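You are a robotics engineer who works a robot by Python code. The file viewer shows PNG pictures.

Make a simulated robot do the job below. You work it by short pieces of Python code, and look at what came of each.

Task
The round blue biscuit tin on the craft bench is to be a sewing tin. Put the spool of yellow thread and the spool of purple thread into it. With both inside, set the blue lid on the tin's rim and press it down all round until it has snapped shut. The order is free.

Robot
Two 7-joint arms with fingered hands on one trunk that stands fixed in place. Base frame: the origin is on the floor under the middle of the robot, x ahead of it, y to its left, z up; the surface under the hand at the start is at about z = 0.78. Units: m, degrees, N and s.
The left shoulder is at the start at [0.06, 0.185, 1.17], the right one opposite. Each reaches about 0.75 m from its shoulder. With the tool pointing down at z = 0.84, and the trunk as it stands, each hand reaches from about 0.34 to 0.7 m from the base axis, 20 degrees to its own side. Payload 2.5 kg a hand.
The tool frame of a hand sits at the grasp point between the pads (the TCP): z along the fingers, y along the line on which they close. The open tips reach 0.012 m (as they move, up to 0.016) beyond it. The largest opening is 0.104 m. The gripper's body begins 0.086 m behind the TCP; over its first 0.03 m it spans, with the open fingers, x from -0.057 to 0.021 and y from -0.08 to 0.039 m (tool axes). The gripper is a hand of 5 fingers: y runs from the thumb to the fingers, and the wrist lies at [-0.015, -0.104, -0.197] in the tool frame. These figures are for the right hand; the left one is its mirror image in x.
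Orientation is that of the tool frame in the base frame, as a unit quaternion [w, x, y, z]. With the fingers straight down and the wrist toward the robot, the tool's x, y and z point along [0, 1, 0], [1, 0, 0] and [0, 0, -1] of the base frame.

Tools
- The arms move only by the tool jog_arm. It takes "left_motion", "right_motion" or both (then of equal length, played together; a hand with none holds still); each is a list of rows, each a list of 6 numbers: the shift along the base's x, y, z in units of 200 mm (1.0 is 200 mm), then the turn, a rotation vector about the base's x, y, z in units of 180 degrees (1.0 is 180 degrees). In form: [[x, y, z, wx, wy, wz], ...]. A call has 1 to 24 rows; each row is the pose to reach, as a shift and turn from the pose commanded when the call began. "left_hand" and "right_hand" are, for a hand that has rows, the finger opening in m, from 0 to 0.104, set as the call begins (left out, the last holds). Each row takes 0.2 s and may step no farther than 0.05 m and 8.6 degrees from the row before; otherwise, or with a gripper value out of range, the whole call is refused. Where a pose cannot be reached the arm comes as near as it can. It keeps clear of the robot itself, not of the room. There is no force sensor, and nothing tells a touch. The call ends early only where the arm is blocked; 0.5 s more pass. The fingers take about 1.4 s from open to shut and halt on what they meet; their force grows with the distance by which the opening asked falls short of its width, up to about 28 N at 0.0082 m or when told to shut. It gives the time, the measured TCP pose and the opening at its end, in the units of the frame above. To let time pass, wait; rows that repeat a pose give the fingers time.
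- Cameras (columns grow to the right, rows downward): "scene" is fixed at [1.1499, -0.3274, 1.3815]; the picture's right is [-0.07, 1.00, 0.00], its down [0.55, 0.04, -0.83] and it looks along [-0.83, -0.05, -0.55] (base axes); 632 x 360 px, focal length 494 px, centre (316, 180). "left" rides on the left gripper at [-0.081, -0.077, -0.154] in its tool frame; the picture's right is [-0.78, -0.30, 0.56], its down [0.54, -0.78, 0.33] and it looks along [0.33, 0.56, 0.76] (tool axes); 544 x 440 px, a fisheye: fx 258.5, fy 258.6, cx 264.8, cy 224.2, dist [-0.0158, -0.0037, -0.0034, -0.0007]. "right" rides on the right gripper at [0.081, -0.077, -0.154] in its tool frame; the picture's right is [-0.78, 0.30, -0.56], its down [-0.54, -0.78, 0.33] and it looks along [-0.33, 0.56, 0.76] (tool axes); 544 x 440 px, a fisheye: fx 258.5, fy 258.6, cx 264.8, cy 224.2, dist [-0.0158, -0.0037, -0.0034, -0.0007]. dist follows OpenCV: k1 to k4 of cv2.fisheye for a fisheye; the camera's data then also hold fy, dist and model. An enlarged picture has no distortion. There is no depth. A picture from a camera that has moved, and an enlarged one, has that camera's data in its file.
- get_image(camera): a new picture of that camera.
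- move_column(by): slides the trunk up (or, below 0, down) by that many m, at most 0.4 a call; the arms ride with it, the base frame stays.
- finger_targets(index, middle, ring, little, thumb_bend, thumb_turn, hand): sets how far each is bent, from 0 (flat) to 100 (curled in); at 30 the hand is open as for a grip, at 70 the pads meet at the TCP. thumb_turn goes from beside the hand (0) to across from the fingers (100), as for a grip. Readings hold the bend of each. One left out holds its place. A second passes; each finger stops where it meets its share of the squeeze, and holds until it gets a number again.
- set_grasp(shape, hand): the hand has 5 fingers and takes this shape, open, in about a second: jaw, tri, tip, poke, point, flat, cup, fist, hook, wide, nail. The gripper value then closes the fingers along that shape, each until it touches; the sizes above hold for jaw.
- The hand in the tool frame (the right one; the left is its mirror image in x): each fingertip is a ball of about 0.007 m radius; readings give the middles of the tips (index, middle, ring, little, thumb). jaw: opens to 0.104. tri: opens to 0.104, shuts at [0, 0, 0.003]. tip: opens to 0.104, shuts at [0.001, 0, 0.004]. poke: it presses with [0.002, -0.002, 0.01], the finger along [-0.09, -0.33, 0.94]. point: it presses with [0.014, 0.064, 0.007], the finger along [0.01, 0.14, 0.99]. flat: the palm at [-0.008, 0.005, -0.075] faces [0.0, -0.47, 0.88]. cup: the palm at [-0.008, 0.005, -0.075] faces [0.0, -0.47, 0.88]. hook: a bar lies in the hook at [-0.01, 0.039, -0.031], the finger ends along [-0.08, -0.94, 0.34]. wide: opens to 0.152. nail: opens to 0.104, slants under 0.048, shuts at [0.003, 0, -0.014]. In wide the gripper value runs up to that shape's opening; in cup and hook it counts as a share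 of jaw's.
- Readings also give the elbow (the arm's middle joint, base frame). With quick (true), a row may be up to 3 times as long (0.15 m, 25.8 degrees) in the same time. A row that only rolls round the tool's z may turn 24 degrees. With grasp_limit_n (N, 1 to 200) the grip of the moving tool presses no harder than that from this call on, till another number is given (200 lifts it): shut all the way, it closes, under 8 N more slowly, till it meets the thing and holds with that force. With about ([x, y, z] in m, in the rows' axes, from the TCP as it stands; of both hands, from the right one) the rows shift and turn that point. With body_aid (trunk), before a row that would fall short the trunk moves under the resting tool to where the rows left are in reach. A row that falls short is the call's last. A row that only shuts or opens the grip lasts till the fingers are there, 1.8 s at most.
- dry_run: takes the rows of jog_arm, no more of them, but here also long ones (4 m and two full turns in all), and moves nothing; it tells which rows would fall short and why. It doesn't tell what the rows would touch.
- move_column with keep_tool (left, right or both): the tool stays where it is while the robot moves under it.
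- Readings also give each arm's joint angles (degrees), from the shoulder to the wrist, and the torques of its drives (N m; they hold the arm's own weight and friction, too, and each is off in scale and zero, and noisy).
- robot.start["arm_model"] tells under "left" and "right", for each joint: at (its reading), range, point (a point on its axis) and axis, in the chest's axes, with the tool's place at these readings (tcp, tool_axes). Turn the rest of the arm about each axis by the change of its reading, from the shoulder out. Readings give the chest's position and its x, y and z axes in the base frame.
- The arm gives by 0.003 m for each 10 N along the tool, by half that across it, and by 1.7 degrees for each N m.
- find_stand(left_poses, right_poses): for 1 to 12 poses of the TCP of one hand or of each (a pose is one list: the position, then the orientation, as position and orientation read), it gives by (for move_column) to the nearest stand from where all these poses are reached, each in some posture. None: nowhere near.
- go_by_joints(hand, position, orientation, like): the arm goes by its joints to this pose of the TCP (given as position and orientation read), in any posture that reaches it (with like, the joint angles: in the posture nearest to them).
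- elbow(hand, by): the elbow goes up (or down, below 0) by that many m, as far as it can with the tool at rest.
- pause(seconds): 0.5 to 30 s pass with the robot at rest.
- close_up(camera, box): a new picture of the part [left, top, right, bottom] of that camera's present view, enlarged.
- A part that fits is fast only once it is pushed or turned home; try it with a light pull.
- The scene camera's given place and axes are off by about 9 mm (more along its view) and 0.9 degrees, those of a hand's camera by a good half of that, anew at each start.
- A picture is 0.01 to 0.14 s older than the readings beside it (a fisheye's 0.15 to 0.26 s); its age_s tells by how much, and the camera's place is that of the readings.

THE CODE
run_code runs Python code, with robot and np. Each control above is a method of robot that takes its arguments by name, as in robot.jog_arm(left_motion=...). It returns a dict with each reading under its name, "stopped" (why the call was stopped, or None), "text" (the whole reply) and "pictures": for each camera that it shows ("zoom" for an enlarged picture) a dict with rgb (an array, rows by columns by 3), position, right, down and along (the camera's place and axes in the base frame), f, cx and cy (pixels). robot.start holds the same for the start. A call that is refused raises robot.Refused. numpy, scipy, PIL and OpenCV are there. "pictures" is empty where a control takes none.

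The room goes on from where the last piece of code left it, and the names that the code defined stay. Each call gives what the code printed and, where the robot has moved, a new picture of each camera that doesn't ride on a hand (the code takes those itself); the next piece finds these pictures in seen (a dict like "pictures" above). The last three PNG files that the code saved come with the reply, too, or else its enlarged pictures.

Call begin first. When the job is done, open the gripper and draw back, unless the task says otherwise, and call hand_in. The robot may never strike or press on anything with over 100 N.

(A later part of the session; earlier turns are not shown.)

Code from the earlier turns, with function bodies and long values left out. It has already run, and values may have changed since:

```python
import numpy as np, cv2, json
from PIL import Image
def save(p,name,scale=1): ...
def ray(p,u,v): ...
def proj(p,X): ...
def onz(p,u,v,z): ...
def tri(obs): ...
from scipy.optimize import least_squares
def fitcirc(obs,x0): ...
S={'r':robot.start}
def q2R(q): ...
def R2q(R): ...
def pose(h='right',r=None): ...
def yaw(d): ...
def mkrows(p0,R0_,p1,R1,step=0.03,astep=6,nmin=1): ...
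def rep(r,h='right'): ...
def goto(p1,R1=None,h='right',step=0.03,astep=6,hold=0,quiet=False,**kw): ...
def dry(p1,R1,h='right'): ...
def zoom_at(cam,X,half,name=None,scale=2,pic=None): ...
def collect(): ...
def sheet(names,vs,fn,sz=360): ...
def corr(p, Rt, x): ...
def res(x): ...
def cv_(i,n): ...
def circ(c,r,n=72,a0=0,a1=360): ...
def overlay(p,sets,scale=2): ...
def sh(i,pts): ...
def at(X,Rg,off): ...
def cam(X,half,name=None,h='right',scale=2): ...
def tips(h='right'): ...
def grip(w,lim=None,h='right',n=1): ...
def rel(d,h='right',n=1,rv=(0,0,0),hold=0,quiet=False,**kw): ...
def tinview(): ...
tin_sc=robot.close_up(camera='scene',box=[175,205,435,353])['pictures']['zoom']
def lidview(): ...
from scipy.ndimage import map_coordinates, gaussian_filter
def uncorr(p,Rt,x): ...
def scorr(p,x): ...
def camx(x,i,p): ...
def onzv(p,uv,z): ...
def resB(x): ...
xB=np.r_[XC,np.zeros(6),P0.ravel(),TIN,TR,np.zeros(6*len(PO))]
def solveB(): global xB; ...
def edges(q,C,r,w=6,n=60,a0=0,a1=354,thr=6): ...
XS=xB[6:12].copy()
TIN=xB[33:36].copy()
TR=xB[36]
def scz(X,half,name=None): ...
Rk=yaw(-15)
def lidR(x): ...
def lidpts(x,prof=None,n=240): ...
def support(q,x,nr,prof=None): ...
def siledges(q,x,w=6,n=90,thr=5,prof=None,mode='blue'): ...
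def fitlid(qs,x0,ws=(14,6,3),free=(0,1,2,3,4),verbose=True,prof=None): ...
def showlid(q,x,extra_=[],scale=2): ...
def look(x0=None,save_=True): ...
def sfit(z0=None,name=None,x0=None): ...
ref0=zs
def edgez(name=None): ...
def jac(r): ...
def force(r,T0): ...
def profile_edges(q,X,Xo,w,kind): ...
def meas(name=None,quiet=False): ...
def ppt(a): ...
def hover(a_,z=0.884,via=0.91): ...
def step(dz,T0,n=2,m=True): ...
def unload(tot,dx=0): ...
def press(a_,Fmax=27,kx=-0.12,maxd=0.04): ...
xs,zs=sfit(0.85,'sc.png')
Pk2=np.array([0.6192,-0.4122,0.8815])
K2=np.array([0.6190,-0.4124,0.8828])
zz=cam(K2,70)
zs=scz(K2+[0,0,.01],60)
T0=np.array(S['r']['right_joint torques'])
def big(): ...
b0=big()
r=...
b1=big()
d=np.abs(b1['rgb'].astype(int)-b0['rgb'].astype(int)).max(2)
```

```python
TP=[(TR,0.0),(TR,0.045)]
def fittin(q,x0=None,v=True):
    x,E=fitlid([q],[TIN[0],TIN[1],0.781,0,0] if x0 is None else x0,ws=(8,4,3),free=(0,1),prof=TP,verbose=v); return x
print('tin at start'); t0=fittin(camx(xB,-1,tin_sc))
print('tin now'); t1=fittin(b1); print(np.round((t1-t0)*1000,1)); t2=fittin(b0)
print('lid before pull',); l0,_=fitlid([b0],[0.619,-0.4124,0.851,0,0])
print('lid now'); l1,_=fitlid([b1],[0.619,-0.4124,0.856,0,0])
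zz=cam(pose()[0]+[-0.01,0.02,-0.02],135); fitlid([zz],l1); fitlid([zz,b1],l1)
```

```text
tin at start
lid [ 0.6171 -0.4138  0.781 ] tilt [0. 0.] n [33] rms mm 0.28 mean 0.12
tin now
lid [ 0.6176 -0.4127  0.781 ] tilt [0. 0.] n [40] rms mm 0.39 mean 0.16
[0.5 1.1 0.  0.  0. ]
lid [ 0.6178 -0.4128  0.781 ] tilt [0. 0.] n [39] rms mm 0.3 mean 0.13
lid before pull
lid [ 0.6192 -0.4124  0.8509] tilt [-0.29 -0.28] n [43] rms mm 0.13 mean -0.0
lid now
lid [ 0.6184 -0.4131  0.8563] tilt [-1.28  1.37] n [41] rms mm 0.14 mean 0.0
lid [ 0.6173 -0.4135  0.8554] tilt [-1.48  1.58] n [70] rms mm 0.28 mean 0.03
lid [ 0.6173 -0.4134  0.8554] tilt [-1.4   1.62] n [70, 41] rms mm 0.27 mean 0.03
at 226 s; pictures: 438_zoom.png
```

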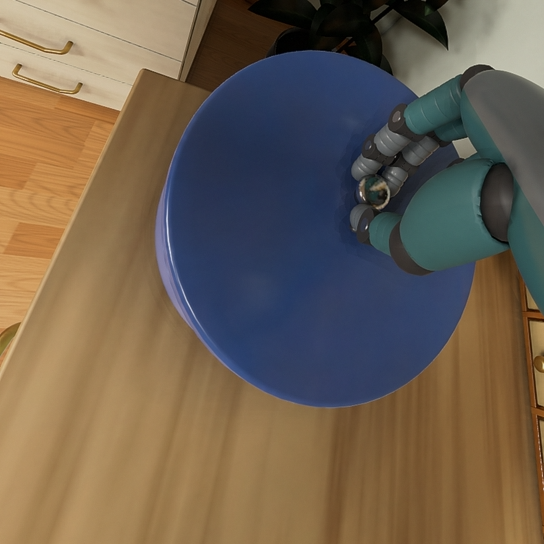

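```python
TC=np.array([0.6178,-0.4126])
rel([-0.0004,0.0001,0],rv=(1.2,-1.6,0),n=3,hold=1)
Ts=[]
for i in range(2):
    S['r']=robot.pause(seconds=0.5); Ts.append(S['r']['right_joint torques'])
T0=np.mean(Ts,0)
def state(z0=0.851,name=None):
    q=big(); l,_=fitlid([q],[0.6185,-0.4126,z0,0,0],verbose=False); t=fittin(q,v=False)
    lf,_=fitlid([q],[t[0]+0.0005,t[1],l[2],0,0],free=(2,3,4),ws=(4,3),verbose=False)
    print('   lid',np.round(l[:3],4),np.round(np.degrees(l[3:]),2),'tin',np.round(t[:2],4),'z if centred',round(lf[2],4))
    if name: save(q,name,2)
    return l,t,q
state(0.856)
tot=0
def cpress(dz,kx=-0.05):
    global tot
    r=rel([kx*dz,0,-dz],n=max(2,int(round(dz/0.002))),hold=1,quiet=True); tot+=dz
    F=force(r,T0); print(round(tot,3),r['right_position'],'rv',np.round((pose()[1]*Rk.inv()).as_rotvec(degrees=True),1),'F',np.round(F,1),r['stopped'],r['right_finger_gap'],r['right_joint torques']); return r,F
for dz in (0.004,0.004,0.004,0.004,0.004):
    r,F=cpress(dz,0 if tot<0.005 else -0.05); state()
    if r['stopped'] or F[2]>20: break
state(name='m.png');
```

```text
t 226.6 stop None right p [ 0.6178 -0.413   0.8858] rv [  1.4  -1.2 -14.8] gap 0.0095 J [72.4, 46.3, -52.8, 49.0, 58.0, -61.9, 13.1] T [11.49, 2.31, 3.79, 1.9, 0.0, 0.91, -0.02] elb [0.2525, -0.3687, 1.0504]
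   lid [ 0.6181 -0.4119  0.8564] [ 0.  -0.4] tin [ 0.6176 -0.4127] z if centred 0.856
0.004 [0.618, -0.4129, 0.8812] rv [ 1.2 -1.4  0.2] F [ 1.3 -0.1 -0.9] None 0.0094 [11.74, 2.88, 3.63, 2.28, -0.02, 0.73, -0.03]
   lid [ 0.6184 -0.4119  0.8522] [-0.01 -0.32] tin [ 0.6176 -0.4127] z if centred 0.8516
0.008 [0.6176, -0.4134, 0.8814] rv [ 1.2 -1.4  0.3] F [ 0.1 -0.   4.2] None 0.01 [9.61, 1.7, 2.39, 1.09, -0.04, 0.35, 0.0]
   lid [ 0.6181 -0.4123  0.8516] [-0.2  -0.29] tin [ 0.6176 -0.4127] z if centred 0.8515
0.012 [0.6176, -0.4134, 0.8813] rv [ 1.2 -1.2  0.4] F [-1.3  0.1  9.3] None 0.0104 [7.13, 1.08, 1.3, 0.29, -0.01, 0.07, -0.04]
   lid [ 0.6186 -0.4123  0.8517] [-0.2  -0.08] tin [ 0.6177 -0.4127] z if centred 0.8517
0.016 [0.6176, -0.4134, 0.8812] rv [ 1.3 -1.6  0.2] F [-3.9  0.2 17.2] None 0.0103 [3.17, 0.13, -0.3, -0.81, 0.02, -0.3, -0.08]
   lid [ 0.6184 -0.4123  0.8516] [-0.25 -0.12] tin [ 0.6176 -0.4127] z if centred 0.8516
0.02 [0.6175, -0.4133, 0.8811] rv [ 1.3 -1.6  0.2] F [-4.7 -0.9 21.7] None 0.0111 [0.73, -1.16, -1.2, -0.89, 0.25, -0.67, -0.09]
   lid [ 0.6187 -0.4123  0.8518] [-0.23 -0.16] tin [ 0.6177 -0.4127] z if centred 0.8514
   lid [ 0.619  -0.4122  0.8519] [-0.22 -0.08] tin [ 0.6177 -0.4127] z if centred 0.8515
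at 232 s; pictures: scene, m.png
```

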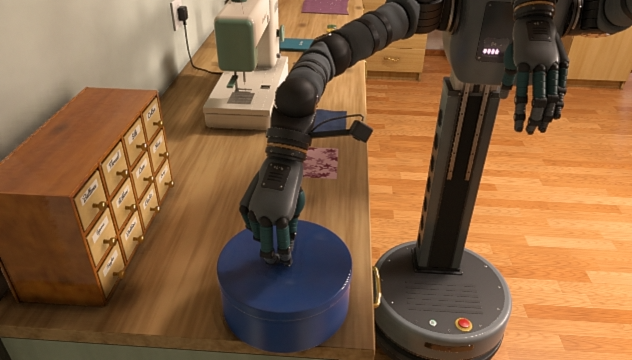

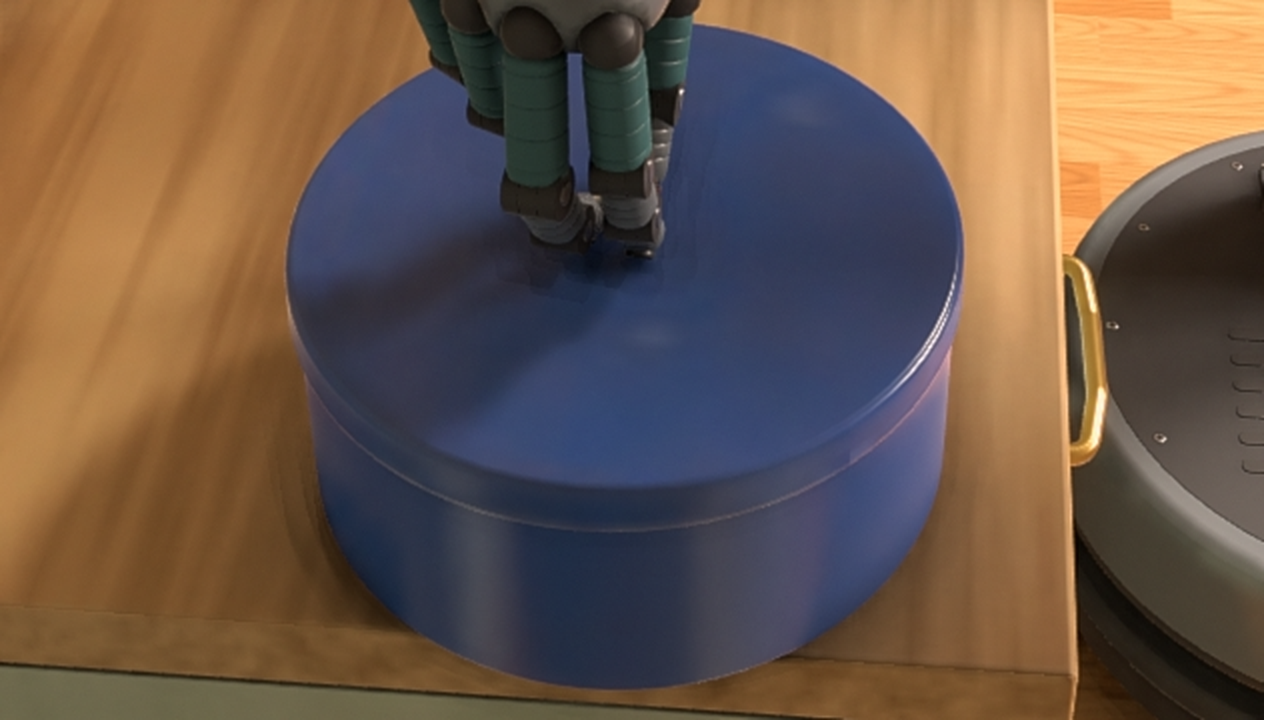

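```python
dxs=-0.05*0.012
for dz in (0.003,)*7:
    r,F=cpress(dz,-0.2); dxs+=-0.2*dz; l,t,q=state()
    if r['stopped'] or F[2]>43 or l[2]<0.8503: break
state(name='m.png'); print(S['r']['right_fingertips'])
```

```text
0.023 [0.6174, -0.4132, 0.8811] rv [ 1.3 -1.9  0.2] F [-4.  -1.5 25.5] None 0.0112 [-1.37, -1.75, -2.41, -1.15, 0.32, -1.27, -0.11]
   lid [ 0.6188 -0.4122  0.8519] [-0.21 -0.14] tin [ 0.6177 -0.4127] z if centred 0.8515
0.026 [0.6173, -0.4131, 0.881] rv [ 1.3 -2.   0.2] F [-5.  -1.9 29.6] None 0.0109 [-3.72, -2.36, -3.06, -1.63, 0.45, -1.53, -0.13]
   lid [ 0.6188 -0.4122  0.8519] [-0.25 -0.14] tin [ 0.6177 -0.4127] z if centred 0.8516
0.029 [0.6161, -0.4126, 0.8819] rv [ 1.3 -2.3  0.2] F [-3.9 -2.2 32.7] None 0.0113 [-6.06, -1.83, -3.96, -1.69, 0.48, -2.09, -0.13]
   lid [ 0.6184 -0.4122  0.8517] [-0.28 -0.28] tin [ 0.6177 -0.4127] z if centred 0.8514
0.032 [0.6158, -0.4125, 0.8818] rv [ 1.3 -2.5  0.2] F [-3.6 -2.6 36.6] None 0.0114 [-8.23, -2.21, -5.1, -2.2, 0.57, -2.63, -0.16]
   lid [ 0.6185 -0.4122  0.8517] [-0.27 -0.21] tin [ 0.6177 -0.4126] z if centred 0.8514
0.035 [0.6205, -0.4131, 0.8809] rv [ 1.6 -2.3  0.4] F [-3.8  2.   6.5] stopped in row 3 (right hand): the arm was blocked; the commanded pose is now the measured one 0.0102 [8.81, 1.71, 2.43, 0.58, -0.45, 0.8, 0.04]
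   lid [ 0.6211 -0.4128  0.852 ] [-0.14 -0.1 ] tin [ 0.6199 -0.4131] z if centred 0.8516
   lid [ 0.6213 -0.4128  0.8521] [-0.15 -0.03] tin [ 0.6199 -0.4132] z if centred 0.8515
[[0.0096, 0.0121, 0.0039], [-0.009, 0.0104, 0.0043], [-0.0248, -0.004, -0.0652], [-0.0377, -0.0053, -0.071], [-0.0005, -0.0149, 0.0024]]
at 235 s; pictures: scene, m.png
```

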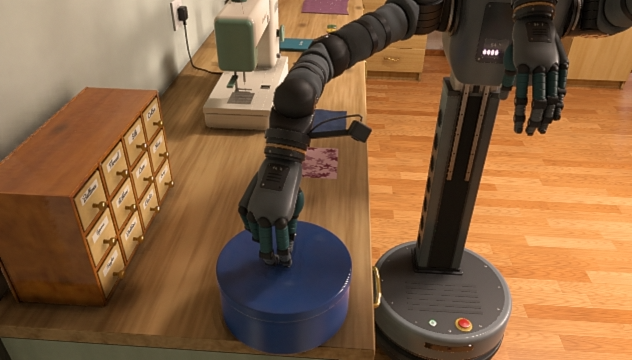

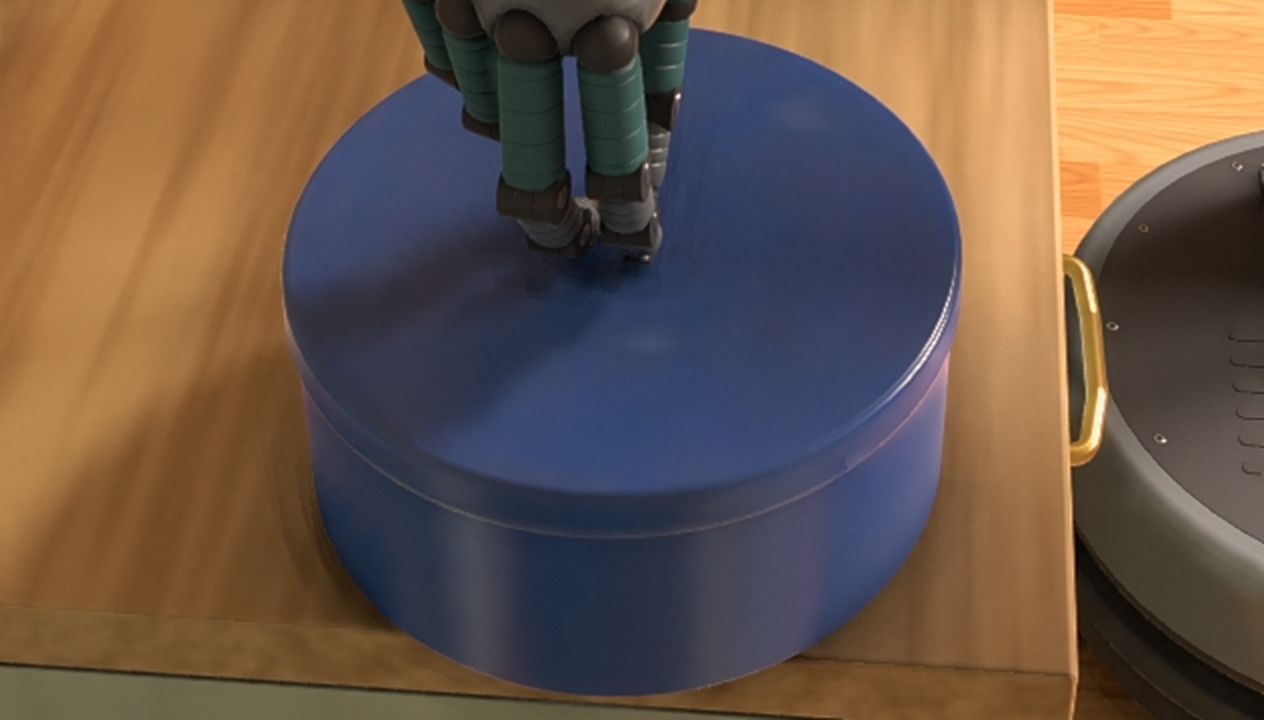

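```python
b0=big()
for i in range(5):
    r=rel([-0.0004,0,0.002],n=2,hold=1,quiet=True); print(r['right_position'],np.round(force(r,T0),1)); l,t,q=state()
    if l[2]>0.855: break
b1=big(); save(b1,'b1.png',2)
d=np.abs(b1['rgb'].astype(int)-b0['rgb'].astype(int)).max(2); Image.fromarray(cv2.resize(np.clip(d*5,0,255).astype(np.uint8),None,fx=2,fy=2)).save('d.png')
```

```text
[0.6202, -0.4131, 0.8809] [0.1 1.5 2.5]
   lid [ 0.6209 -0.4128  0.8519] [-0.22 -0.12] tin [ 0.6199 -0.4131] z if centred 0.8516
[0.6196, -0.414, 0.8827] [0.1 1.3 0.2]
   lid [ 0.6206 -0.413   0.8516] [-0.27 -0.05] tin [ 0.6198 -0.4134] z if centred 0.8516
[0.6193, -0.4135, 0.8845] [-0.8 -0.1 -0.3]
   lid [ 0.6203 -0.4131  0.8545] [ 0.1  -1.14] tin [ 0.6194 -0.4143] z if centred 0.8532
[0.6201, -0.4138, 0.8865] [ 1.  -1.1 -0.8]
   lid [ 0.6205 -0.413   0.8561] [ 0.15 -0.99] tin [ 0.6194 -0.4143] z if centred 0.8548
at 239 s; pictures: scene, b1.png, d.png
```

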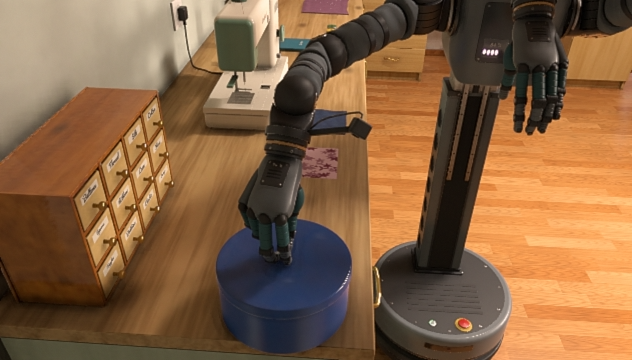

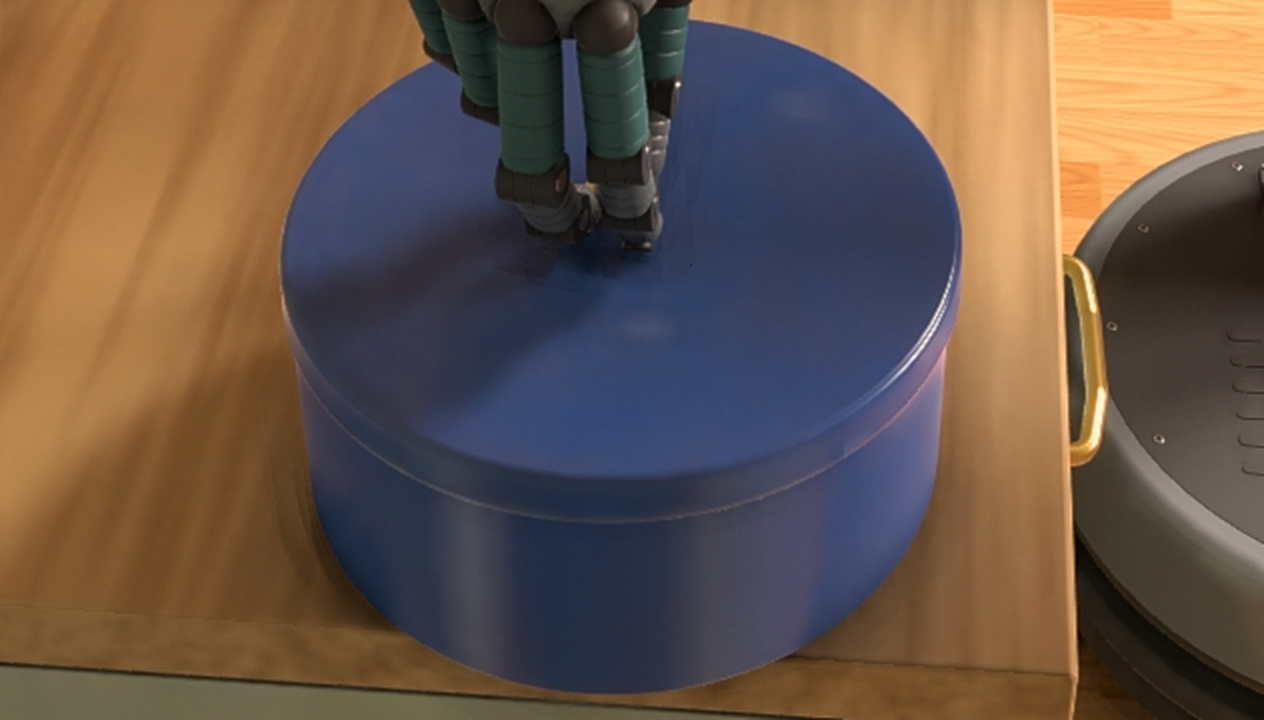

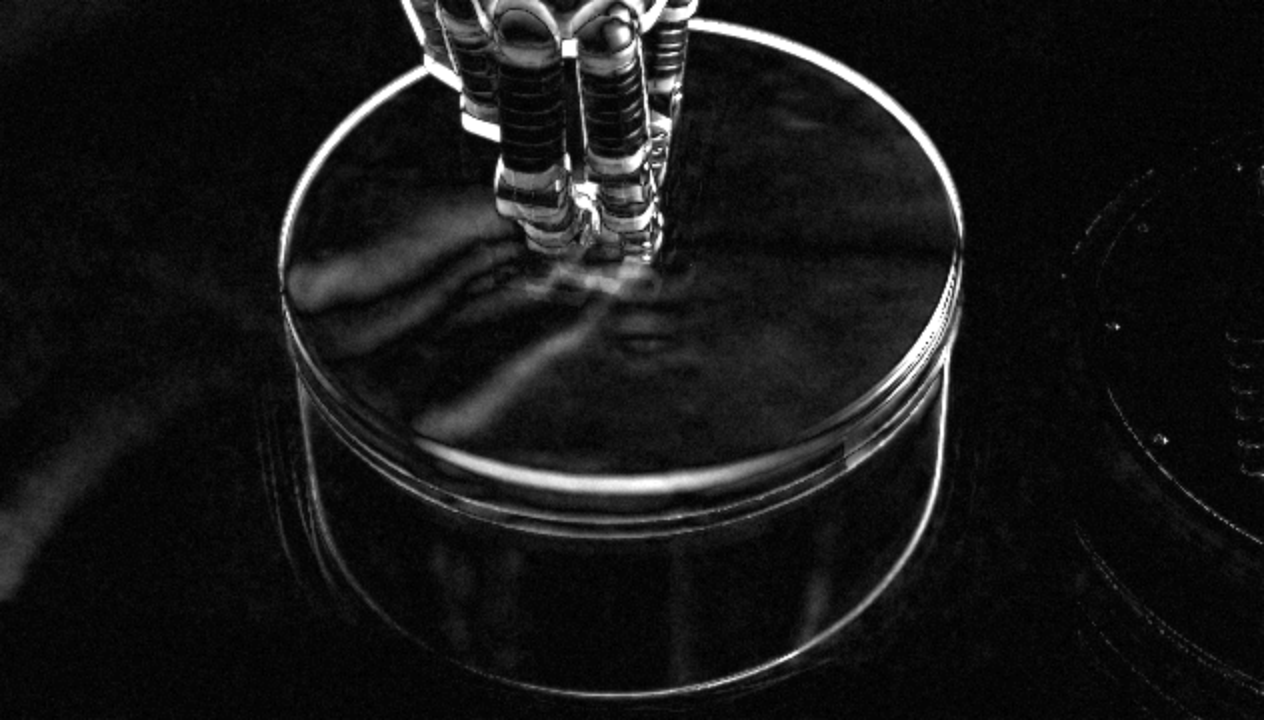

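```python
print('after first release:'); fitlid([ref0],[0.619,-0.414,0.851,0,0]); fittin(ref0)
rel([-0.0003,-0.0009,-0.0036],rv=(-0.3,0.8,0),n=3,hold=1); state(0.853)
grip(0.03); state()
grip(0.042); state()
rel([0,0,0.02],n=3); state()
rel([0,0,0.04],n=2)
goto([0.50,-0.43,0.94],yaw(-15),hold=1)
l,t,q=state(name='m.png'); rel0=q
```

```text
after first release:
lid [ 0.6199 -0.4137  0.8511] tilt [-0.22 -0.21] n [48] rms mm 0.1 mean 0.0
lid [ 0.6189 -0.4141  0.781 ] tilt [0. 0.] n [20] rms mm 0.44 mean 0.22
t 240.6 stop None right p [ 0.6191 -0.4157  0.8824] rv [  1.6  -2.  -14.8] gap 0.01 J [73.8, 47.4, -56.8, 48.9, 61.1, -59.8, 13.5] T [12.0, 2.76, 3.64, 1.36, -0.06, 0.72, -0.02] elb [0.2492, -0.3727, 1.0486]
   lid [ 0.6196 -0.4142  0.8527] [ 0.1  -0.42] tin [ 0.6194 -0.4143] z if centred 0.8528
t 242.1 stop None right p [ 0.6177 -0.4164  0.8838] rv [  1.6  -2.  -15. ] gap 0.0316 J [73.9, 47.4, -56.8, 48.8, 61.1, -59.9, 13.4] T [10.77, 1.56, 3.34, 1.62, -0.09, 0.72, 0.03] elb [0.2492, -0.3727, 1.0486]
[[0.009, 0.0222, 0.0039], [-0.0096, 0.022, 0.0042], [-0.0242, -0.0076, -0.0566], [-0.0363, -0.0074, -0.0622], [0.0004, -0.0229, 0.0035]] [58.0, 58.0, 95.0, 96.0, 58.0, 100.0]
   lid [ 0.6194 -0.4139  0.8511] [-0.11 -0.13] tin [ 0.6193 -0.4143] z if centred 0.8514
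t 242.7 stop None right p [ 0.6177 -0.4162  0.8836] rv [  1.6  -2.  -14.8] gap 0.0411 J [73.9, 47.4, -56.8, 48.8, 61.1, -59.9, 13.4] T [11.08, 2.0, 3.42, 1.52, -0.09, 0.73, 0.02] elb [0.2492, -0.3727, 1.0486]
[[0.009, 0.028, 0.0038], [-0.0088, 0.0283, 0.004], [-0.0249, -0.0069, -0.0554], [-0.0363, -0.0074, -0.0622], [0.0, -0.0279, 0.0026]] [54.0, 54.0, 95.0, 96.0, 55.0, 100.0]
   lid [ 0.6196 -0.4138  0.8512] [-0.18  0.05] tin [ 0.6193 -0.4143] z if centred 0.8513
t 243.8 stop None right p [ 0.617  -0.4165  0.9026] rv [  1.2  -1.4 -14.9] gap 0.0417 J [76.6, 47.3, -56.6, 49.0, 60.5, -63.2, 13.1] T [10.6, 1.2, 3.57, 1.37, 0.0, 0.81, -0.02] elb [0.2499, -0.3703, 1.0588]
   lid [ 0.6188 -0.4139  0.8509] [-0.23 -0.34] tin [ 0.6194 -0.4143] z if centred 0.8514
t 244.7 stop None right p [ 0.6191 -0.4156  0.9423] rv [  1.4  -1.5 -15. ] gap 0.0417 J [81.7, 46.4, -55.7, 47.6, 60.0, -68.1, 11.6] T [11.74, 0.79, 3.12, 1.4, -0.04, 0.67, -0.02] elb [0.2592, -0.3719, 1.0756]
t 246.8 stop None right p [ 0.4994 -0.4311  0.941 ] rv [  0.1   0.1 -15. ] gap 0.0419 J [67.4, 74.6, -52.4, 87.9, 67.5, -71.7, 25.9] T [8.01, 2.88, 4.95, 0.33, -0.25, 0.6, -0.01] elb [0.1455, -0.4389, 1.0743]
   lid [ 0.6189 -0.4139  0.8509] [-0.24 -0.2 ] tin [ 0.6194 -0.4143] z if centred 0.8514
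at 247 s; pictures: scene, m.png
```

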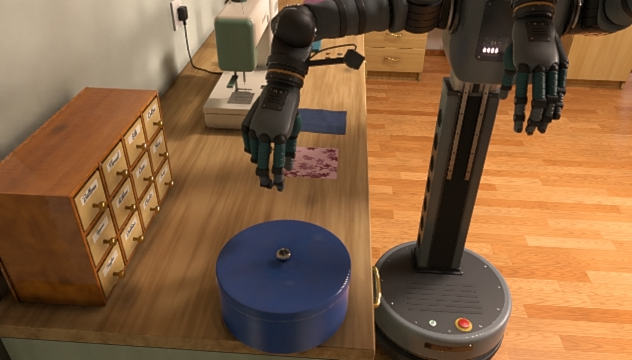

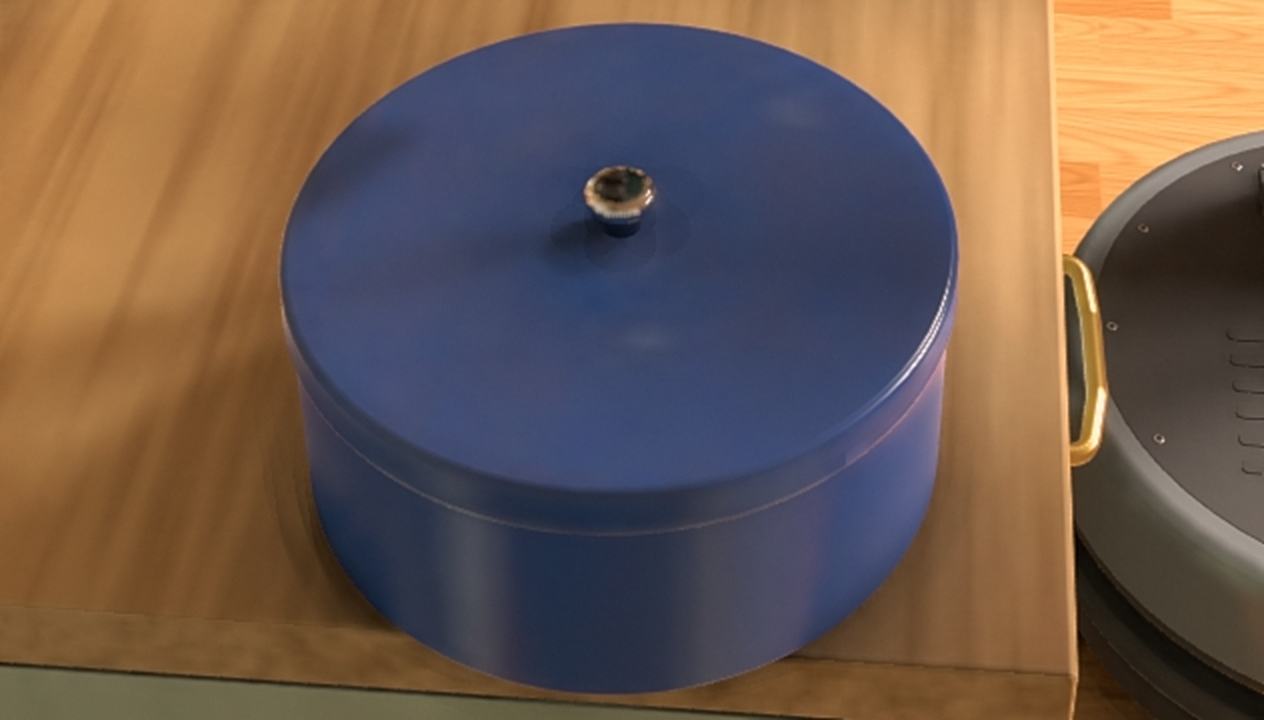

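```python
import os,glob,re
fs=sorted([f for f in os.listdir('.') if f.endswith('zoom.png')],key=lambda s:int(s.split('_')[0]))
print(len(fs),fs[:3],fs[-3:], [f for f in os.listdir('.') if not f.endswith('.png')][:20])
im=Image.open(fs[-1]); print(im.info, im.size)
```

```text
0 [] [] ['now.json', '.link', '.new', '.mark', '.shown', 'printed.txt', 'pics']
Traceback (most recent call last):
  File "code46", line 5, in <module>
    im=Image.open(fs[-1]); print(im.info, im.size)
                  ~~^^^^
IndexError: list index out of range
at 247 s; pictures: none, as the robot has not moved
```

```python
fs=sorted([f for f in os.listdir('pics') if f.endswith('zoom.png')],key=lambda s:int(s.split('_')[0]))
print(len(fs),fs[:3],fs[-3:])
im=Image.open('pics/'+fs[-1]); print(im.info, im.size)
```

```text
151 ['005_zoom.png', '006_zoom.png', '007_zoom.png'] ['483_zoom.png', '485_zoom.png', '488_zoom.png']
{} (632, 360)
at 247 s; pictures: none, as the robot has not moved
```

```python
qm=scorr(robot.close_up(camera='scene',box=[160,212,408,353])['pictures']['zoom'],XS)
refs={'sfit':ref0,'big':rel0,'meas':qm}
def ncc(a_,b_):
    a_=a_[:,520:].astype(float).mean(2);b_=b_[:,520:].astype(float).mean(2);a_-=a_.mean();b_-=b_.mean();return (a_*b_).sum()/np.sqrt((a_*a_).sum()*(b_*b_).sum())
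hist=[]
for f in fs:
    im=np.array(Image.open('pics/'+f).convert('RGB'))
    if im.shape[:2]!=(360,632): continue
    sc_={n:ncc(im,q['rgb']) for n,q in refs.items()}; n=max(sc_,key=sc_.get)
    if sc_[n]>0.95: q=dict(refs[n]); q['rgb']=im; hist.append((f,n,q))
print(len(hist))
def pinkz(q,c):
    up=np.array([0,0,.001]); X=circ([c[0],c[1],0.851],0.0997,31,-22,22); return np.median(profile_edges(q,X,X+up,7,'line'))
last=None
for f,n,q in hist[::2]:
    try:
        t=fittin(q,v=False); l,E=fitlid([q],[0.6185,-0.413,0.851,0,0],verbose=False,ws=(8,3))
        print(f[:3],n,'tin',np.round(t[:2]*1000,1),'rel',np.round((l[:2]-t[:2])*1000,1),'z',round(l[2]*1000,1),'zc',round(l[2]*1000-0.93*((l[0]-t[0])*1000-0.5),1),'pink',round(851+pinkz(q,t),1))
    except Exception as e: print(f,e)
```

```text
57
246 sfit tin [ 617.5 -413.7] rel [-0.1 -0.1] z 857.5 zc 858.0 pink 855.9
252 sfit tin [ 617.6 -413.8] rel [0.3 0.2] z 852.1 zc 852.3 pink 852.1
265 sfit tin [ 618.9 -414.1] rel [1.1 0.5] z 851.1 zc 850.6 pink 850.4
270 meas tin [ 618.4 -414.2] rel [1.8 0.5] z 851.4 zc 850.2 pink 849.8
296 meas tin [ 618.4 -414.2] rel [1.1 0.4] z 850.9 zc 850.3 pink 849.8
300 meas tin [ 618.4 -414.1] rel [0.9 0.4] z 850.7 zc 850.3 pink 849.8
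303 meas tin [ 618.6 -414.2] rel [1.1 0.5] z 850.9 zc 850.3 pink 849.9
308 meas tin [ 618.6 -414.2] rel [1.5 0.5] z 850.9 zc 850.0 pink 849.9
312 meas tin [ 618.6 -414.1] rel [1.1 0.5] z 850.9 zc 850.3 pink 849.9
316 meas tin [ 618.5 -414.2] rel [1.2 0.4] z 851.0 zc 850.3 pink 849.9
341 meas tin [ 618.4 -414. ] rel [1.3 0.4] z 850.9 zc 850.1 pink 849.8
356 meas tin [ 618.3 -413.9] rel [2.  0.4] z 851.3 zc 849.9 pink 849.8
371 meas tin [ 618.2 -413.8] rel [1.3 0.4] z 851.1 zc 850.3 pink 849.8
398 meas tin [ 618.  -412.9] rel [1.7 0.4] z 851.1 zc 849.9 pink 849.8
415 meas tin [ 618.  -412.8] rel [2.6 0.4] z 851.5 zc 849.5 pink 849.8
429 big tin [ 617.8 -412.8] rel [1.4 0.4] z 850.9 zc 850.0 pink 849.6
435 big tin [ 617.6 -412.7] rel [ 0.5 -0.4] z 856.2 zc 856.2 pink 854.2
444 big tin [ 617.6 -412.7] rel [0.8 0.8] z 852.2 zc 852.0 pink 852.3
448 big tin [ 617.7 -412.7] rel [0.9 0.4] z 851.7 zc 851.4 pink 851.6
452 big tin [ 617.7 -412.7] rel [0.9 0.5] z 851.7 zc 851.3 pink 851.5
456 big tin [ 617.7 -412.7] rel [0.7 0.4] z 851.6 zc 851.5 pink 851.5
460 big tin [ 617.7 -412.7] rel [0.9 0.4] z 851.8 zc 851.4 pink 851.6
464 big tin [ 619.9 -413.1] rel [1.1 0.3] z 852.0 zc 851.4 pink 851.5
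467 big tin [ 619.9 -413.1] rel [0.7 0.3] z 851.8 zc 851.6 pink 851.5
471 big tin [ 619.8 -413.4] rel [0.7 0.4] z 851.7 zc 851.5 pink 851.5
475 big tin [ 619.4 -414.3] rel [1.2 1.3] z 856.1 zc 855.5 pink 856.4
479 big tin [ 619.4 -414.3] rel [0.2 0.1] z 852.6 zc 852.9 pink 853.5
483 big tin [ 619.3 -414.3] rel [-0.3  0.4] z 850.9 zc 851.6 pink 851.9
488 big tin [ 619.4 -414.3] rel [-0.4  0.4] z 851.0 zc 851.8 pink 851.9
at 247 s; pictures: 490_zoom.png
```

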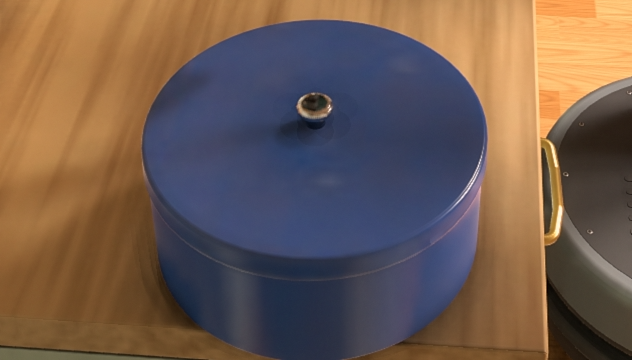

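```python
goto([0.36,-0.47,0.90],yaw(-25))
goto([0.34,-0.47,0.835],yaw(-25),step=0.015,hold=1)
S['r']=robot.pause(seconds=0.7)
sv=cam([0.60,-0.414,0.83],85,'h.png',scale=2)
pl=robot.get_image(camera='left')['pictures']['left']; lz=zoom_at('left',[0.61,-0.414,0.84],70,'l.png',pic=pl)
```

```text
t 248.5 stop None right p [ 0.3595 -0.4696  0.9006] rv [  0.   -0.3 -24.8] gap 0.0419 J [61.6, 108.9, -68.6, 114.6, 71.2, -50.7, 42.3] T [2.46, 3.95, 5.06, -0.86, -0.28, 0.44, 0.03] elb [0.0026, -0.4455, 1.1377]
t 249.9 stop None right p [ 0.3393 -0.4692  0.8341] rv [ -0.1  -0.1 -24.7] gap 0.0419 J [57.4, 109.1, -80.8, 115.7, 57.9, -37.6, 53.0] T [2.56, 5.34, 4.5, -0.28, -0.33, 0.34, 0.02] elb [0.0004, -0.449, 1.1367]
at 251 s; pictures: scene, h.png, l.png
```

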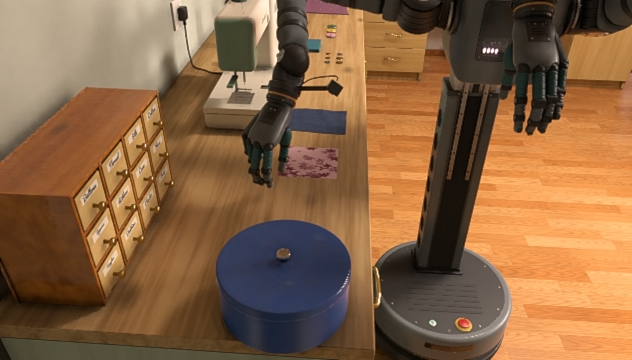

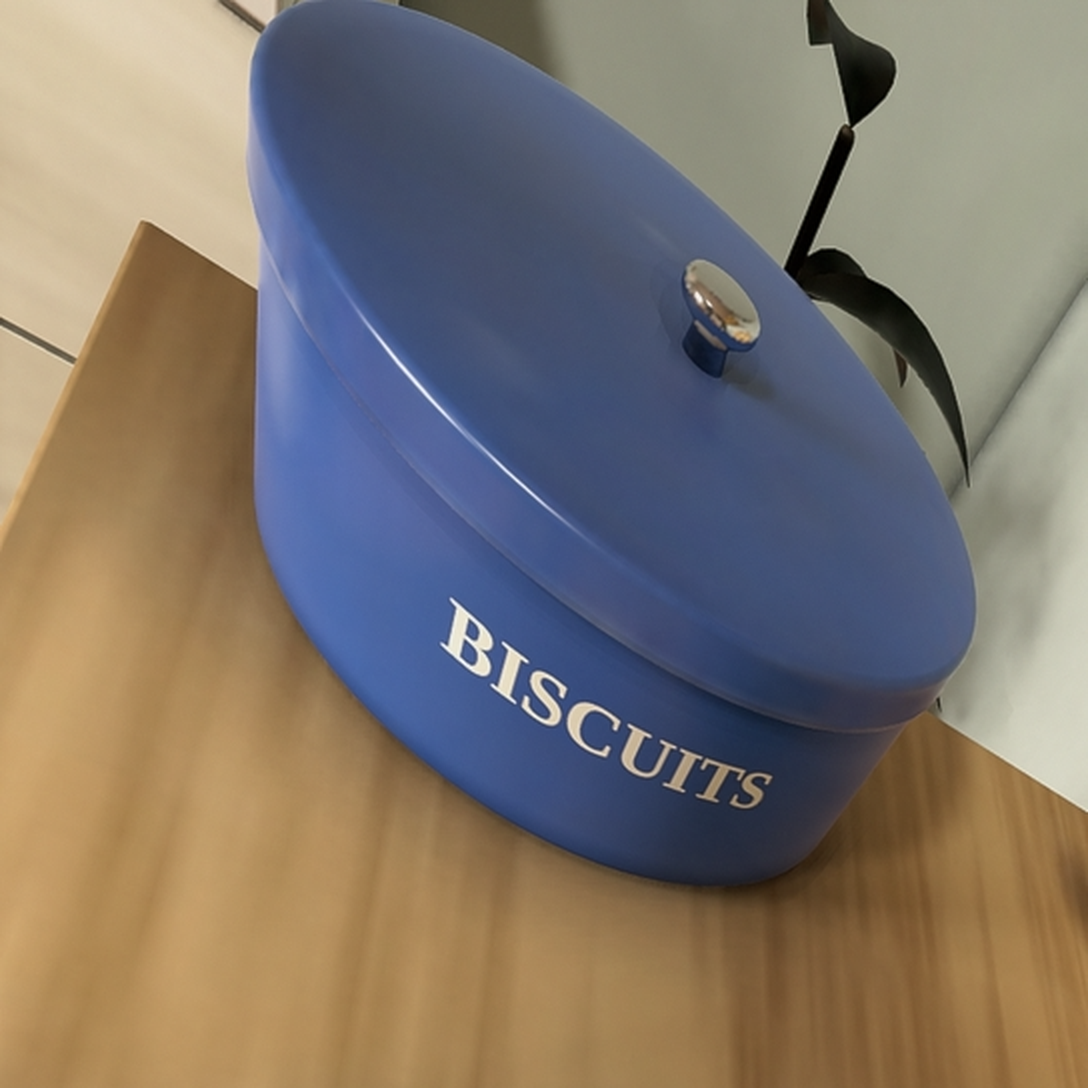

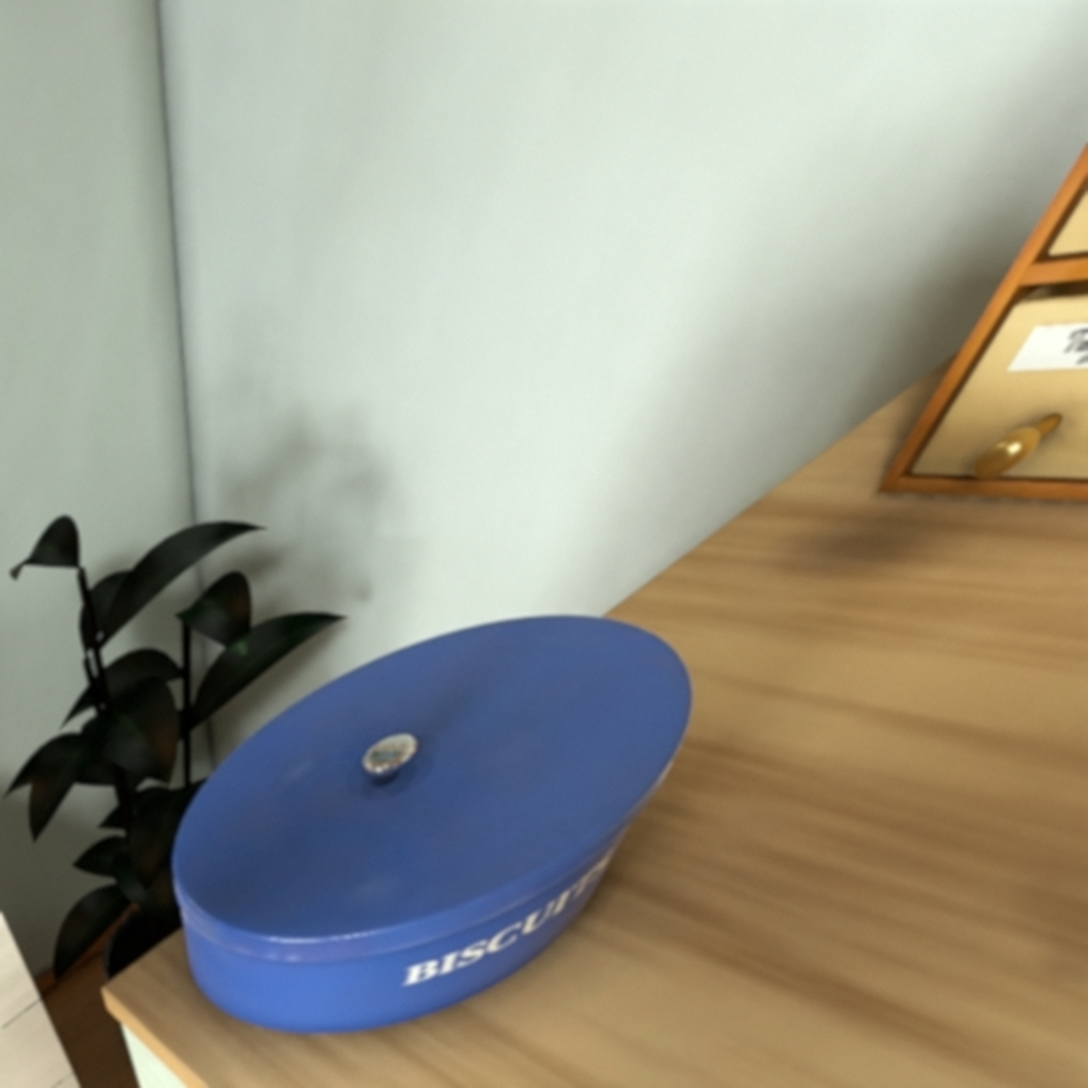

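```python
def lineedges(q,x,a0,a1,n=25,w=5):
    Rl=lidR(x); X=Rl.apply(circ([0,0,0],0.0997,n,a0,a1))+x[:3]; Xt=Rl.apply(circ([0,0,0],0.0997,n,a0+.5,a1+.5))+x[:3]
    uv=proj(q,X); tg=proj(q,Xt)-uv; nr=np.stack([tg[:,1],-tg[:,0]],1); nr/=np.linalg.norm(nr,axis=1)[:,None]
    nr*=np.sign(((proj(q,X-[0,0,.001])-uv)*nr).sum(1))[:,None]
    im=gaussian_filter(q['rgb'].astype(float),(.8,.8,0)); s=np.arange(-w,w+.01,.1); out=[]
    for p_,n_ in zip(uv,nr):
        pts=p_+s[:,None]*n_-.5
        pr=map_coordinates(im[...,0],[pts[:,1],pts[:,0]],order=1)
        g=-np.gradient(np.gradient(gaussian_filter(pr,6))); out.append(p_+s[10+g[10:-10].argmax()]*n_)
    return np.array(out),nr
def joint(qs,qh,t0=(0.6194,-0.4143),z0=0.851,name=None):
    y=np.r_[t0,0,0,z0,0,0,0,0,0]  # tin xy, lid rel xy, lid z, tilt, hand cam shift
    def parts(y):
        q2=dict(qh); q2['position']=qh['position']+y[7:10]
        return q2,np.r_[y[:2],0.781,0,0],np.r_[y[:2]+y[2:4],y[4:7]]
    for w in (10,5,3):
        q2,xt,xl_=parts(y)
        E=[(0,'t')+siledges(qs,xt,w,prof=TP),(1,'t')+siledges(q2,xt,w,prof=TP),(0,'l')+siledges(qs,xl_,w),(1,'l')+siledges(q2,xl_,w)]
        if w<10: E+=[(0,'l')+lineedges(qs,xl_,-40,50),(1,'l')+lineedges(q2,xl_,130,215)]
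        def rs(y):
            q2,xt,xl_=parts(y); r=[]
            for ci,o,uv,nr in E:
                q=(qs,q2)[ci]; xx=xt if o=='t' else xl_
                r+=list(((uv*nr).sum(1)-support(q,xx,nr,TP if o=='t' else None)[0])*np.linalg.norm(q['position']-xx[:3])/q['f']*1000)
            return np.r_[r,y[7:10]/0.01]
        s=least_squares(rs,y,x_scale=0.001,loss='soft_l1',f_scale=0.2); y=s.x
    print('tin',np.round(y[:2]*1000,1),'lid rel',np.round(y[2:4]*1000,2),'z',round(y[4]*1000,2),'tilt',np.round(np.degrees(y[5:7]),2),'cam',np.round(y[7:]*1000,1),'n',[len(e[2]) for e in E],'rms',round(np.std(s.fun),2))
    q2,xt,xl_=parts(y)
    if name: Image.fromarray(showlid(q2,xl_,[circ(xt[:3],TR)])).save(name)
    return y
yj=joint(big(),sv,name='h.png')
sv2=cam([0.61,-0.414,0.85],100); joint(big(),sv2)
base_sv=sv; base_sv2=sv2
```

```text
tin [ 619.2 -414.1] lid rel [-1.13 -0.01] z 850.36 tilt [-0.19  0.29] cam [-1.1 -1.9  1.9] n [41, 32, 55, 45, 25, 25] rms 0.46
tin [ 619.2 -414.1] lid rel [-1.12 -0.05] z 850.29 tilt [-0.3   0.34] cam [-1.2 -1.8  1.9] n [40, 34, 54, 61, 25, 25] rms 0.51
at 251 s; pictures: h.png
```

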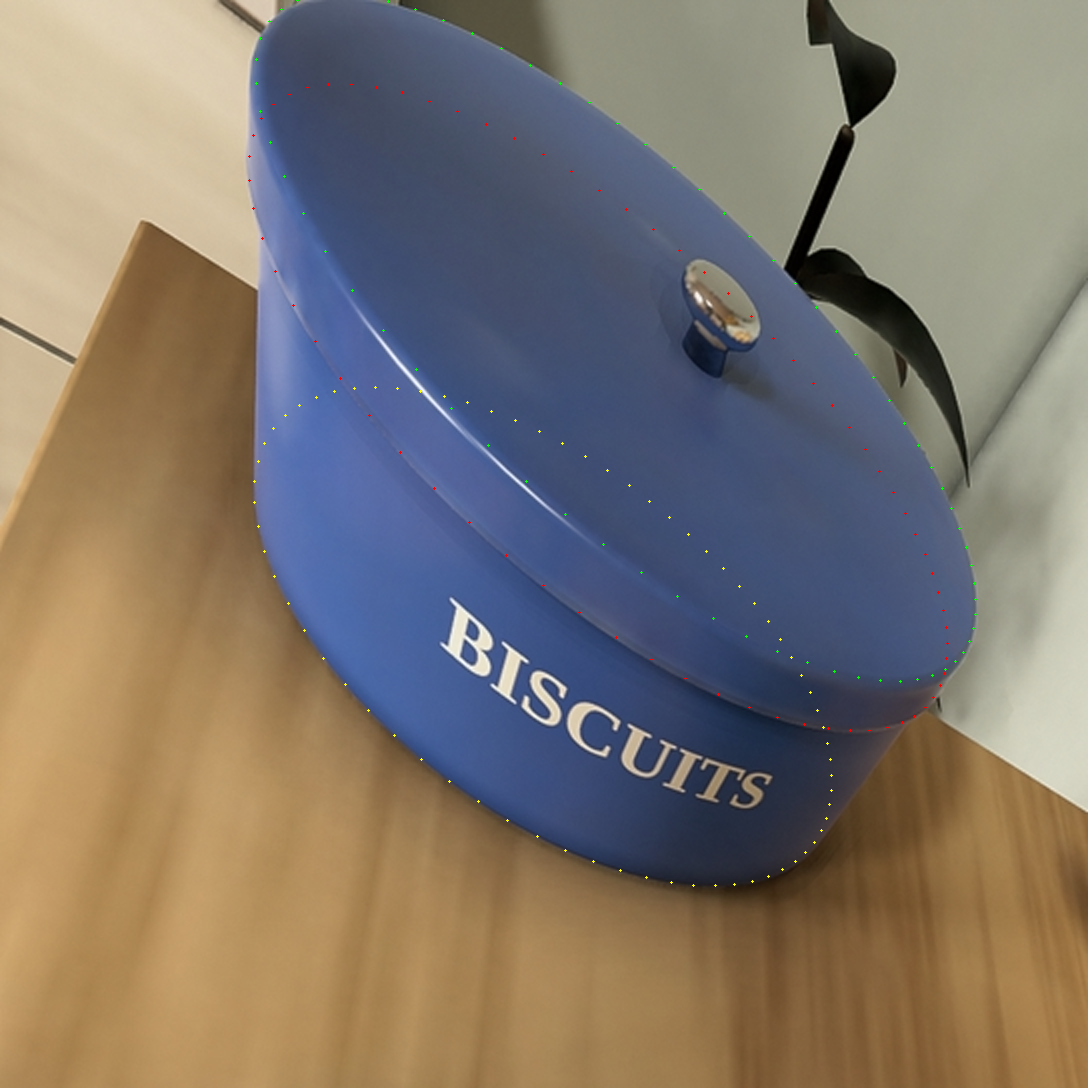

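```python
goto([0.38,-0.46,0.93],yaw(-15))
Pk2=np.array([0.6185,-0.4141,0.8825])
goto(Pk2+[0,0,0.05],Rk,step=0.025,hold=1)
goto(Pk2+[0,0,0.018],Rk,step=0.01,hold=1)
S['r']=robot.pause(seconds=0.5)
rel(Pk2-pose()[0],n=5,hold=1)
grip(0.0,14); S['r']=robot.pause(seconds=0.5)
def state(z0=0.851,name=None,c=None):
    global TC
    q=scorr(robot.close_up(camera='scene',box=[160,203,412,353] if TC[0]<0.605 else [160,215,412,359])['pictures']['zoom'],XS)
    t=fittin(q,[TC[0],TC[1],0.781,0,0],v=False); TC=t[:2].copy()
    l,_=fitlid([q],[t[0],t[1],z0,0,0],verbose=False)
    print('   tin',np.round(t[:2]*1000,1),'rel',np.round((l[:2]-t[:2])*1000,1),'z',round(l[2]*1000,1),'tilt',np.round(np.degrees(l[3:]),2),'zc',round(l[2]*1000-0.93*((l[0]-t[0])*1000-0.5),1),'pink',round(851+pinkz(q,t),1))
    if name: save(q,name,2)
    return l,t,q
TC=np.array([0.6194,-0.4143]); state()
rel([0,0,0.001],n=1,hold=1); state()
rel([-0.028,0,0],n=12,hold=1); TC=TC+[-0.027,0]; state(name='m.png');
```

```text
t 251.9 stop None right p [ 0.381  -0.4596  0.9273] rv [  0.1   0.4 -15.2] gap 0.0419 J [60.6, 105.0, -60.0, 108.9, 82.1, -55.2, 26.0] T [3.6, 4.54, 4.71, -0.58, -0.3, 0.64, 0.05] elb [0.0207, -0.4496, 1.1297]
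t 255.1 stop None right p [ 0.6175 -0.4146  0.9348] rv [ -0.2   0.1 -15. ] gap 0.0419 J [80.4, 44.3, -53.1, 46.1, 56.2, -69.5, 10.7] T [11.03, 1.44, 3.01, 1.97, -0.09, 0.65, 0.04] elb [0.2646, -0.3604, 1.0736]
t 256.3 stop None right p [ 0.6189 -0.4135  0.9   ] rv [ -0.2  -0.2 -14.8] gap 0.0419 J [75.3, 44.7, -52.5, 47.0, 56.1, -65.0, 11.8] T [10.99, 2.22, 3.19, 2.21, -0.13, 0.73, 0.06] elb [0.2622, -0.3647, 1.056]
t 258.3 stop None right p [ 0.6194 -0.4147  0.8824] rv [ -0.2  -0.2 -14.8] gap 0.0419 J [73.1, 44.6, -52.3, 46.7, 56.0, -62.7, 11.9] T [10.86, 2.48, 3.14, 2.21, -0.02, 0.75, -0.02] elb [0.2576, -0.3615, 1.0466]
t 260.9 stop None right p [ 0.6188 -0.4133  0.883 ] rv [ -0.2  -0.3 -14.8] gap 0.0114 J [73.1, 44.7, -52.3, 47.2, 55.9, -62.9, 12.2] T [12.19, 1.96, 3.28, 1.85, -0.03, 0.75, 0.0] elb [0.2584, -0.3645, 1.0494]
[[0.0075, 0.0123, 0.004], [-0.0084, 0.012, 0.0047], [-0.0241, -0.0062, -0.0652], [-0.0364, -0.0065, -0.0688], [0.0014, -0.0155, 0.0032]] [66.0, 66.0, 100.0, 100.0, 64.0, 100.0]
   tin [ 619.4 -414.3] rel [0.5 0.4] z 853.3 tilt [-1.5  -0.36] zc 853.3 pink 854.6
t 262.1 stop None right p [ 0.6188 -0.4136  0.8833] rv [ -0.2  -0.2 -14.7] gap 0.0113 J [73.1, 44.7, -52.2, 46.9, 56.0, -63.0, 11.9] T [11.98, 2.55, 3.34, 2.09, -0.16, 0.75, 0.03] elb [0.2584, -0.3645, 1.0494]
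   tin [ 619.3 -414.3] rel [ 0.2 -0. ] z 853.6 tilt [-1.54 -0.61] zc 853.9 pink 854.6
t 265.0 stop None right p [ 0.5915 -0.4151  0.8828] rv [ -0.2  -0.2 -14.8] gap 0.0111 J [69.0, 53.0, -53.7, 61.4, 57.8, -64.4, 19.1] T [9.87, 3.05, 3.97, 1.87, -0.05, 0.47, 0.06] elb [0.2279, -0.3904, 1.0469]
   tin [ 592. -414.] rel [-0.7  0.4] z 853.7 tilt [-0.88  0.01] zc 854.9 pink 854.7
at 265 s; pictures: scene, m.png
```

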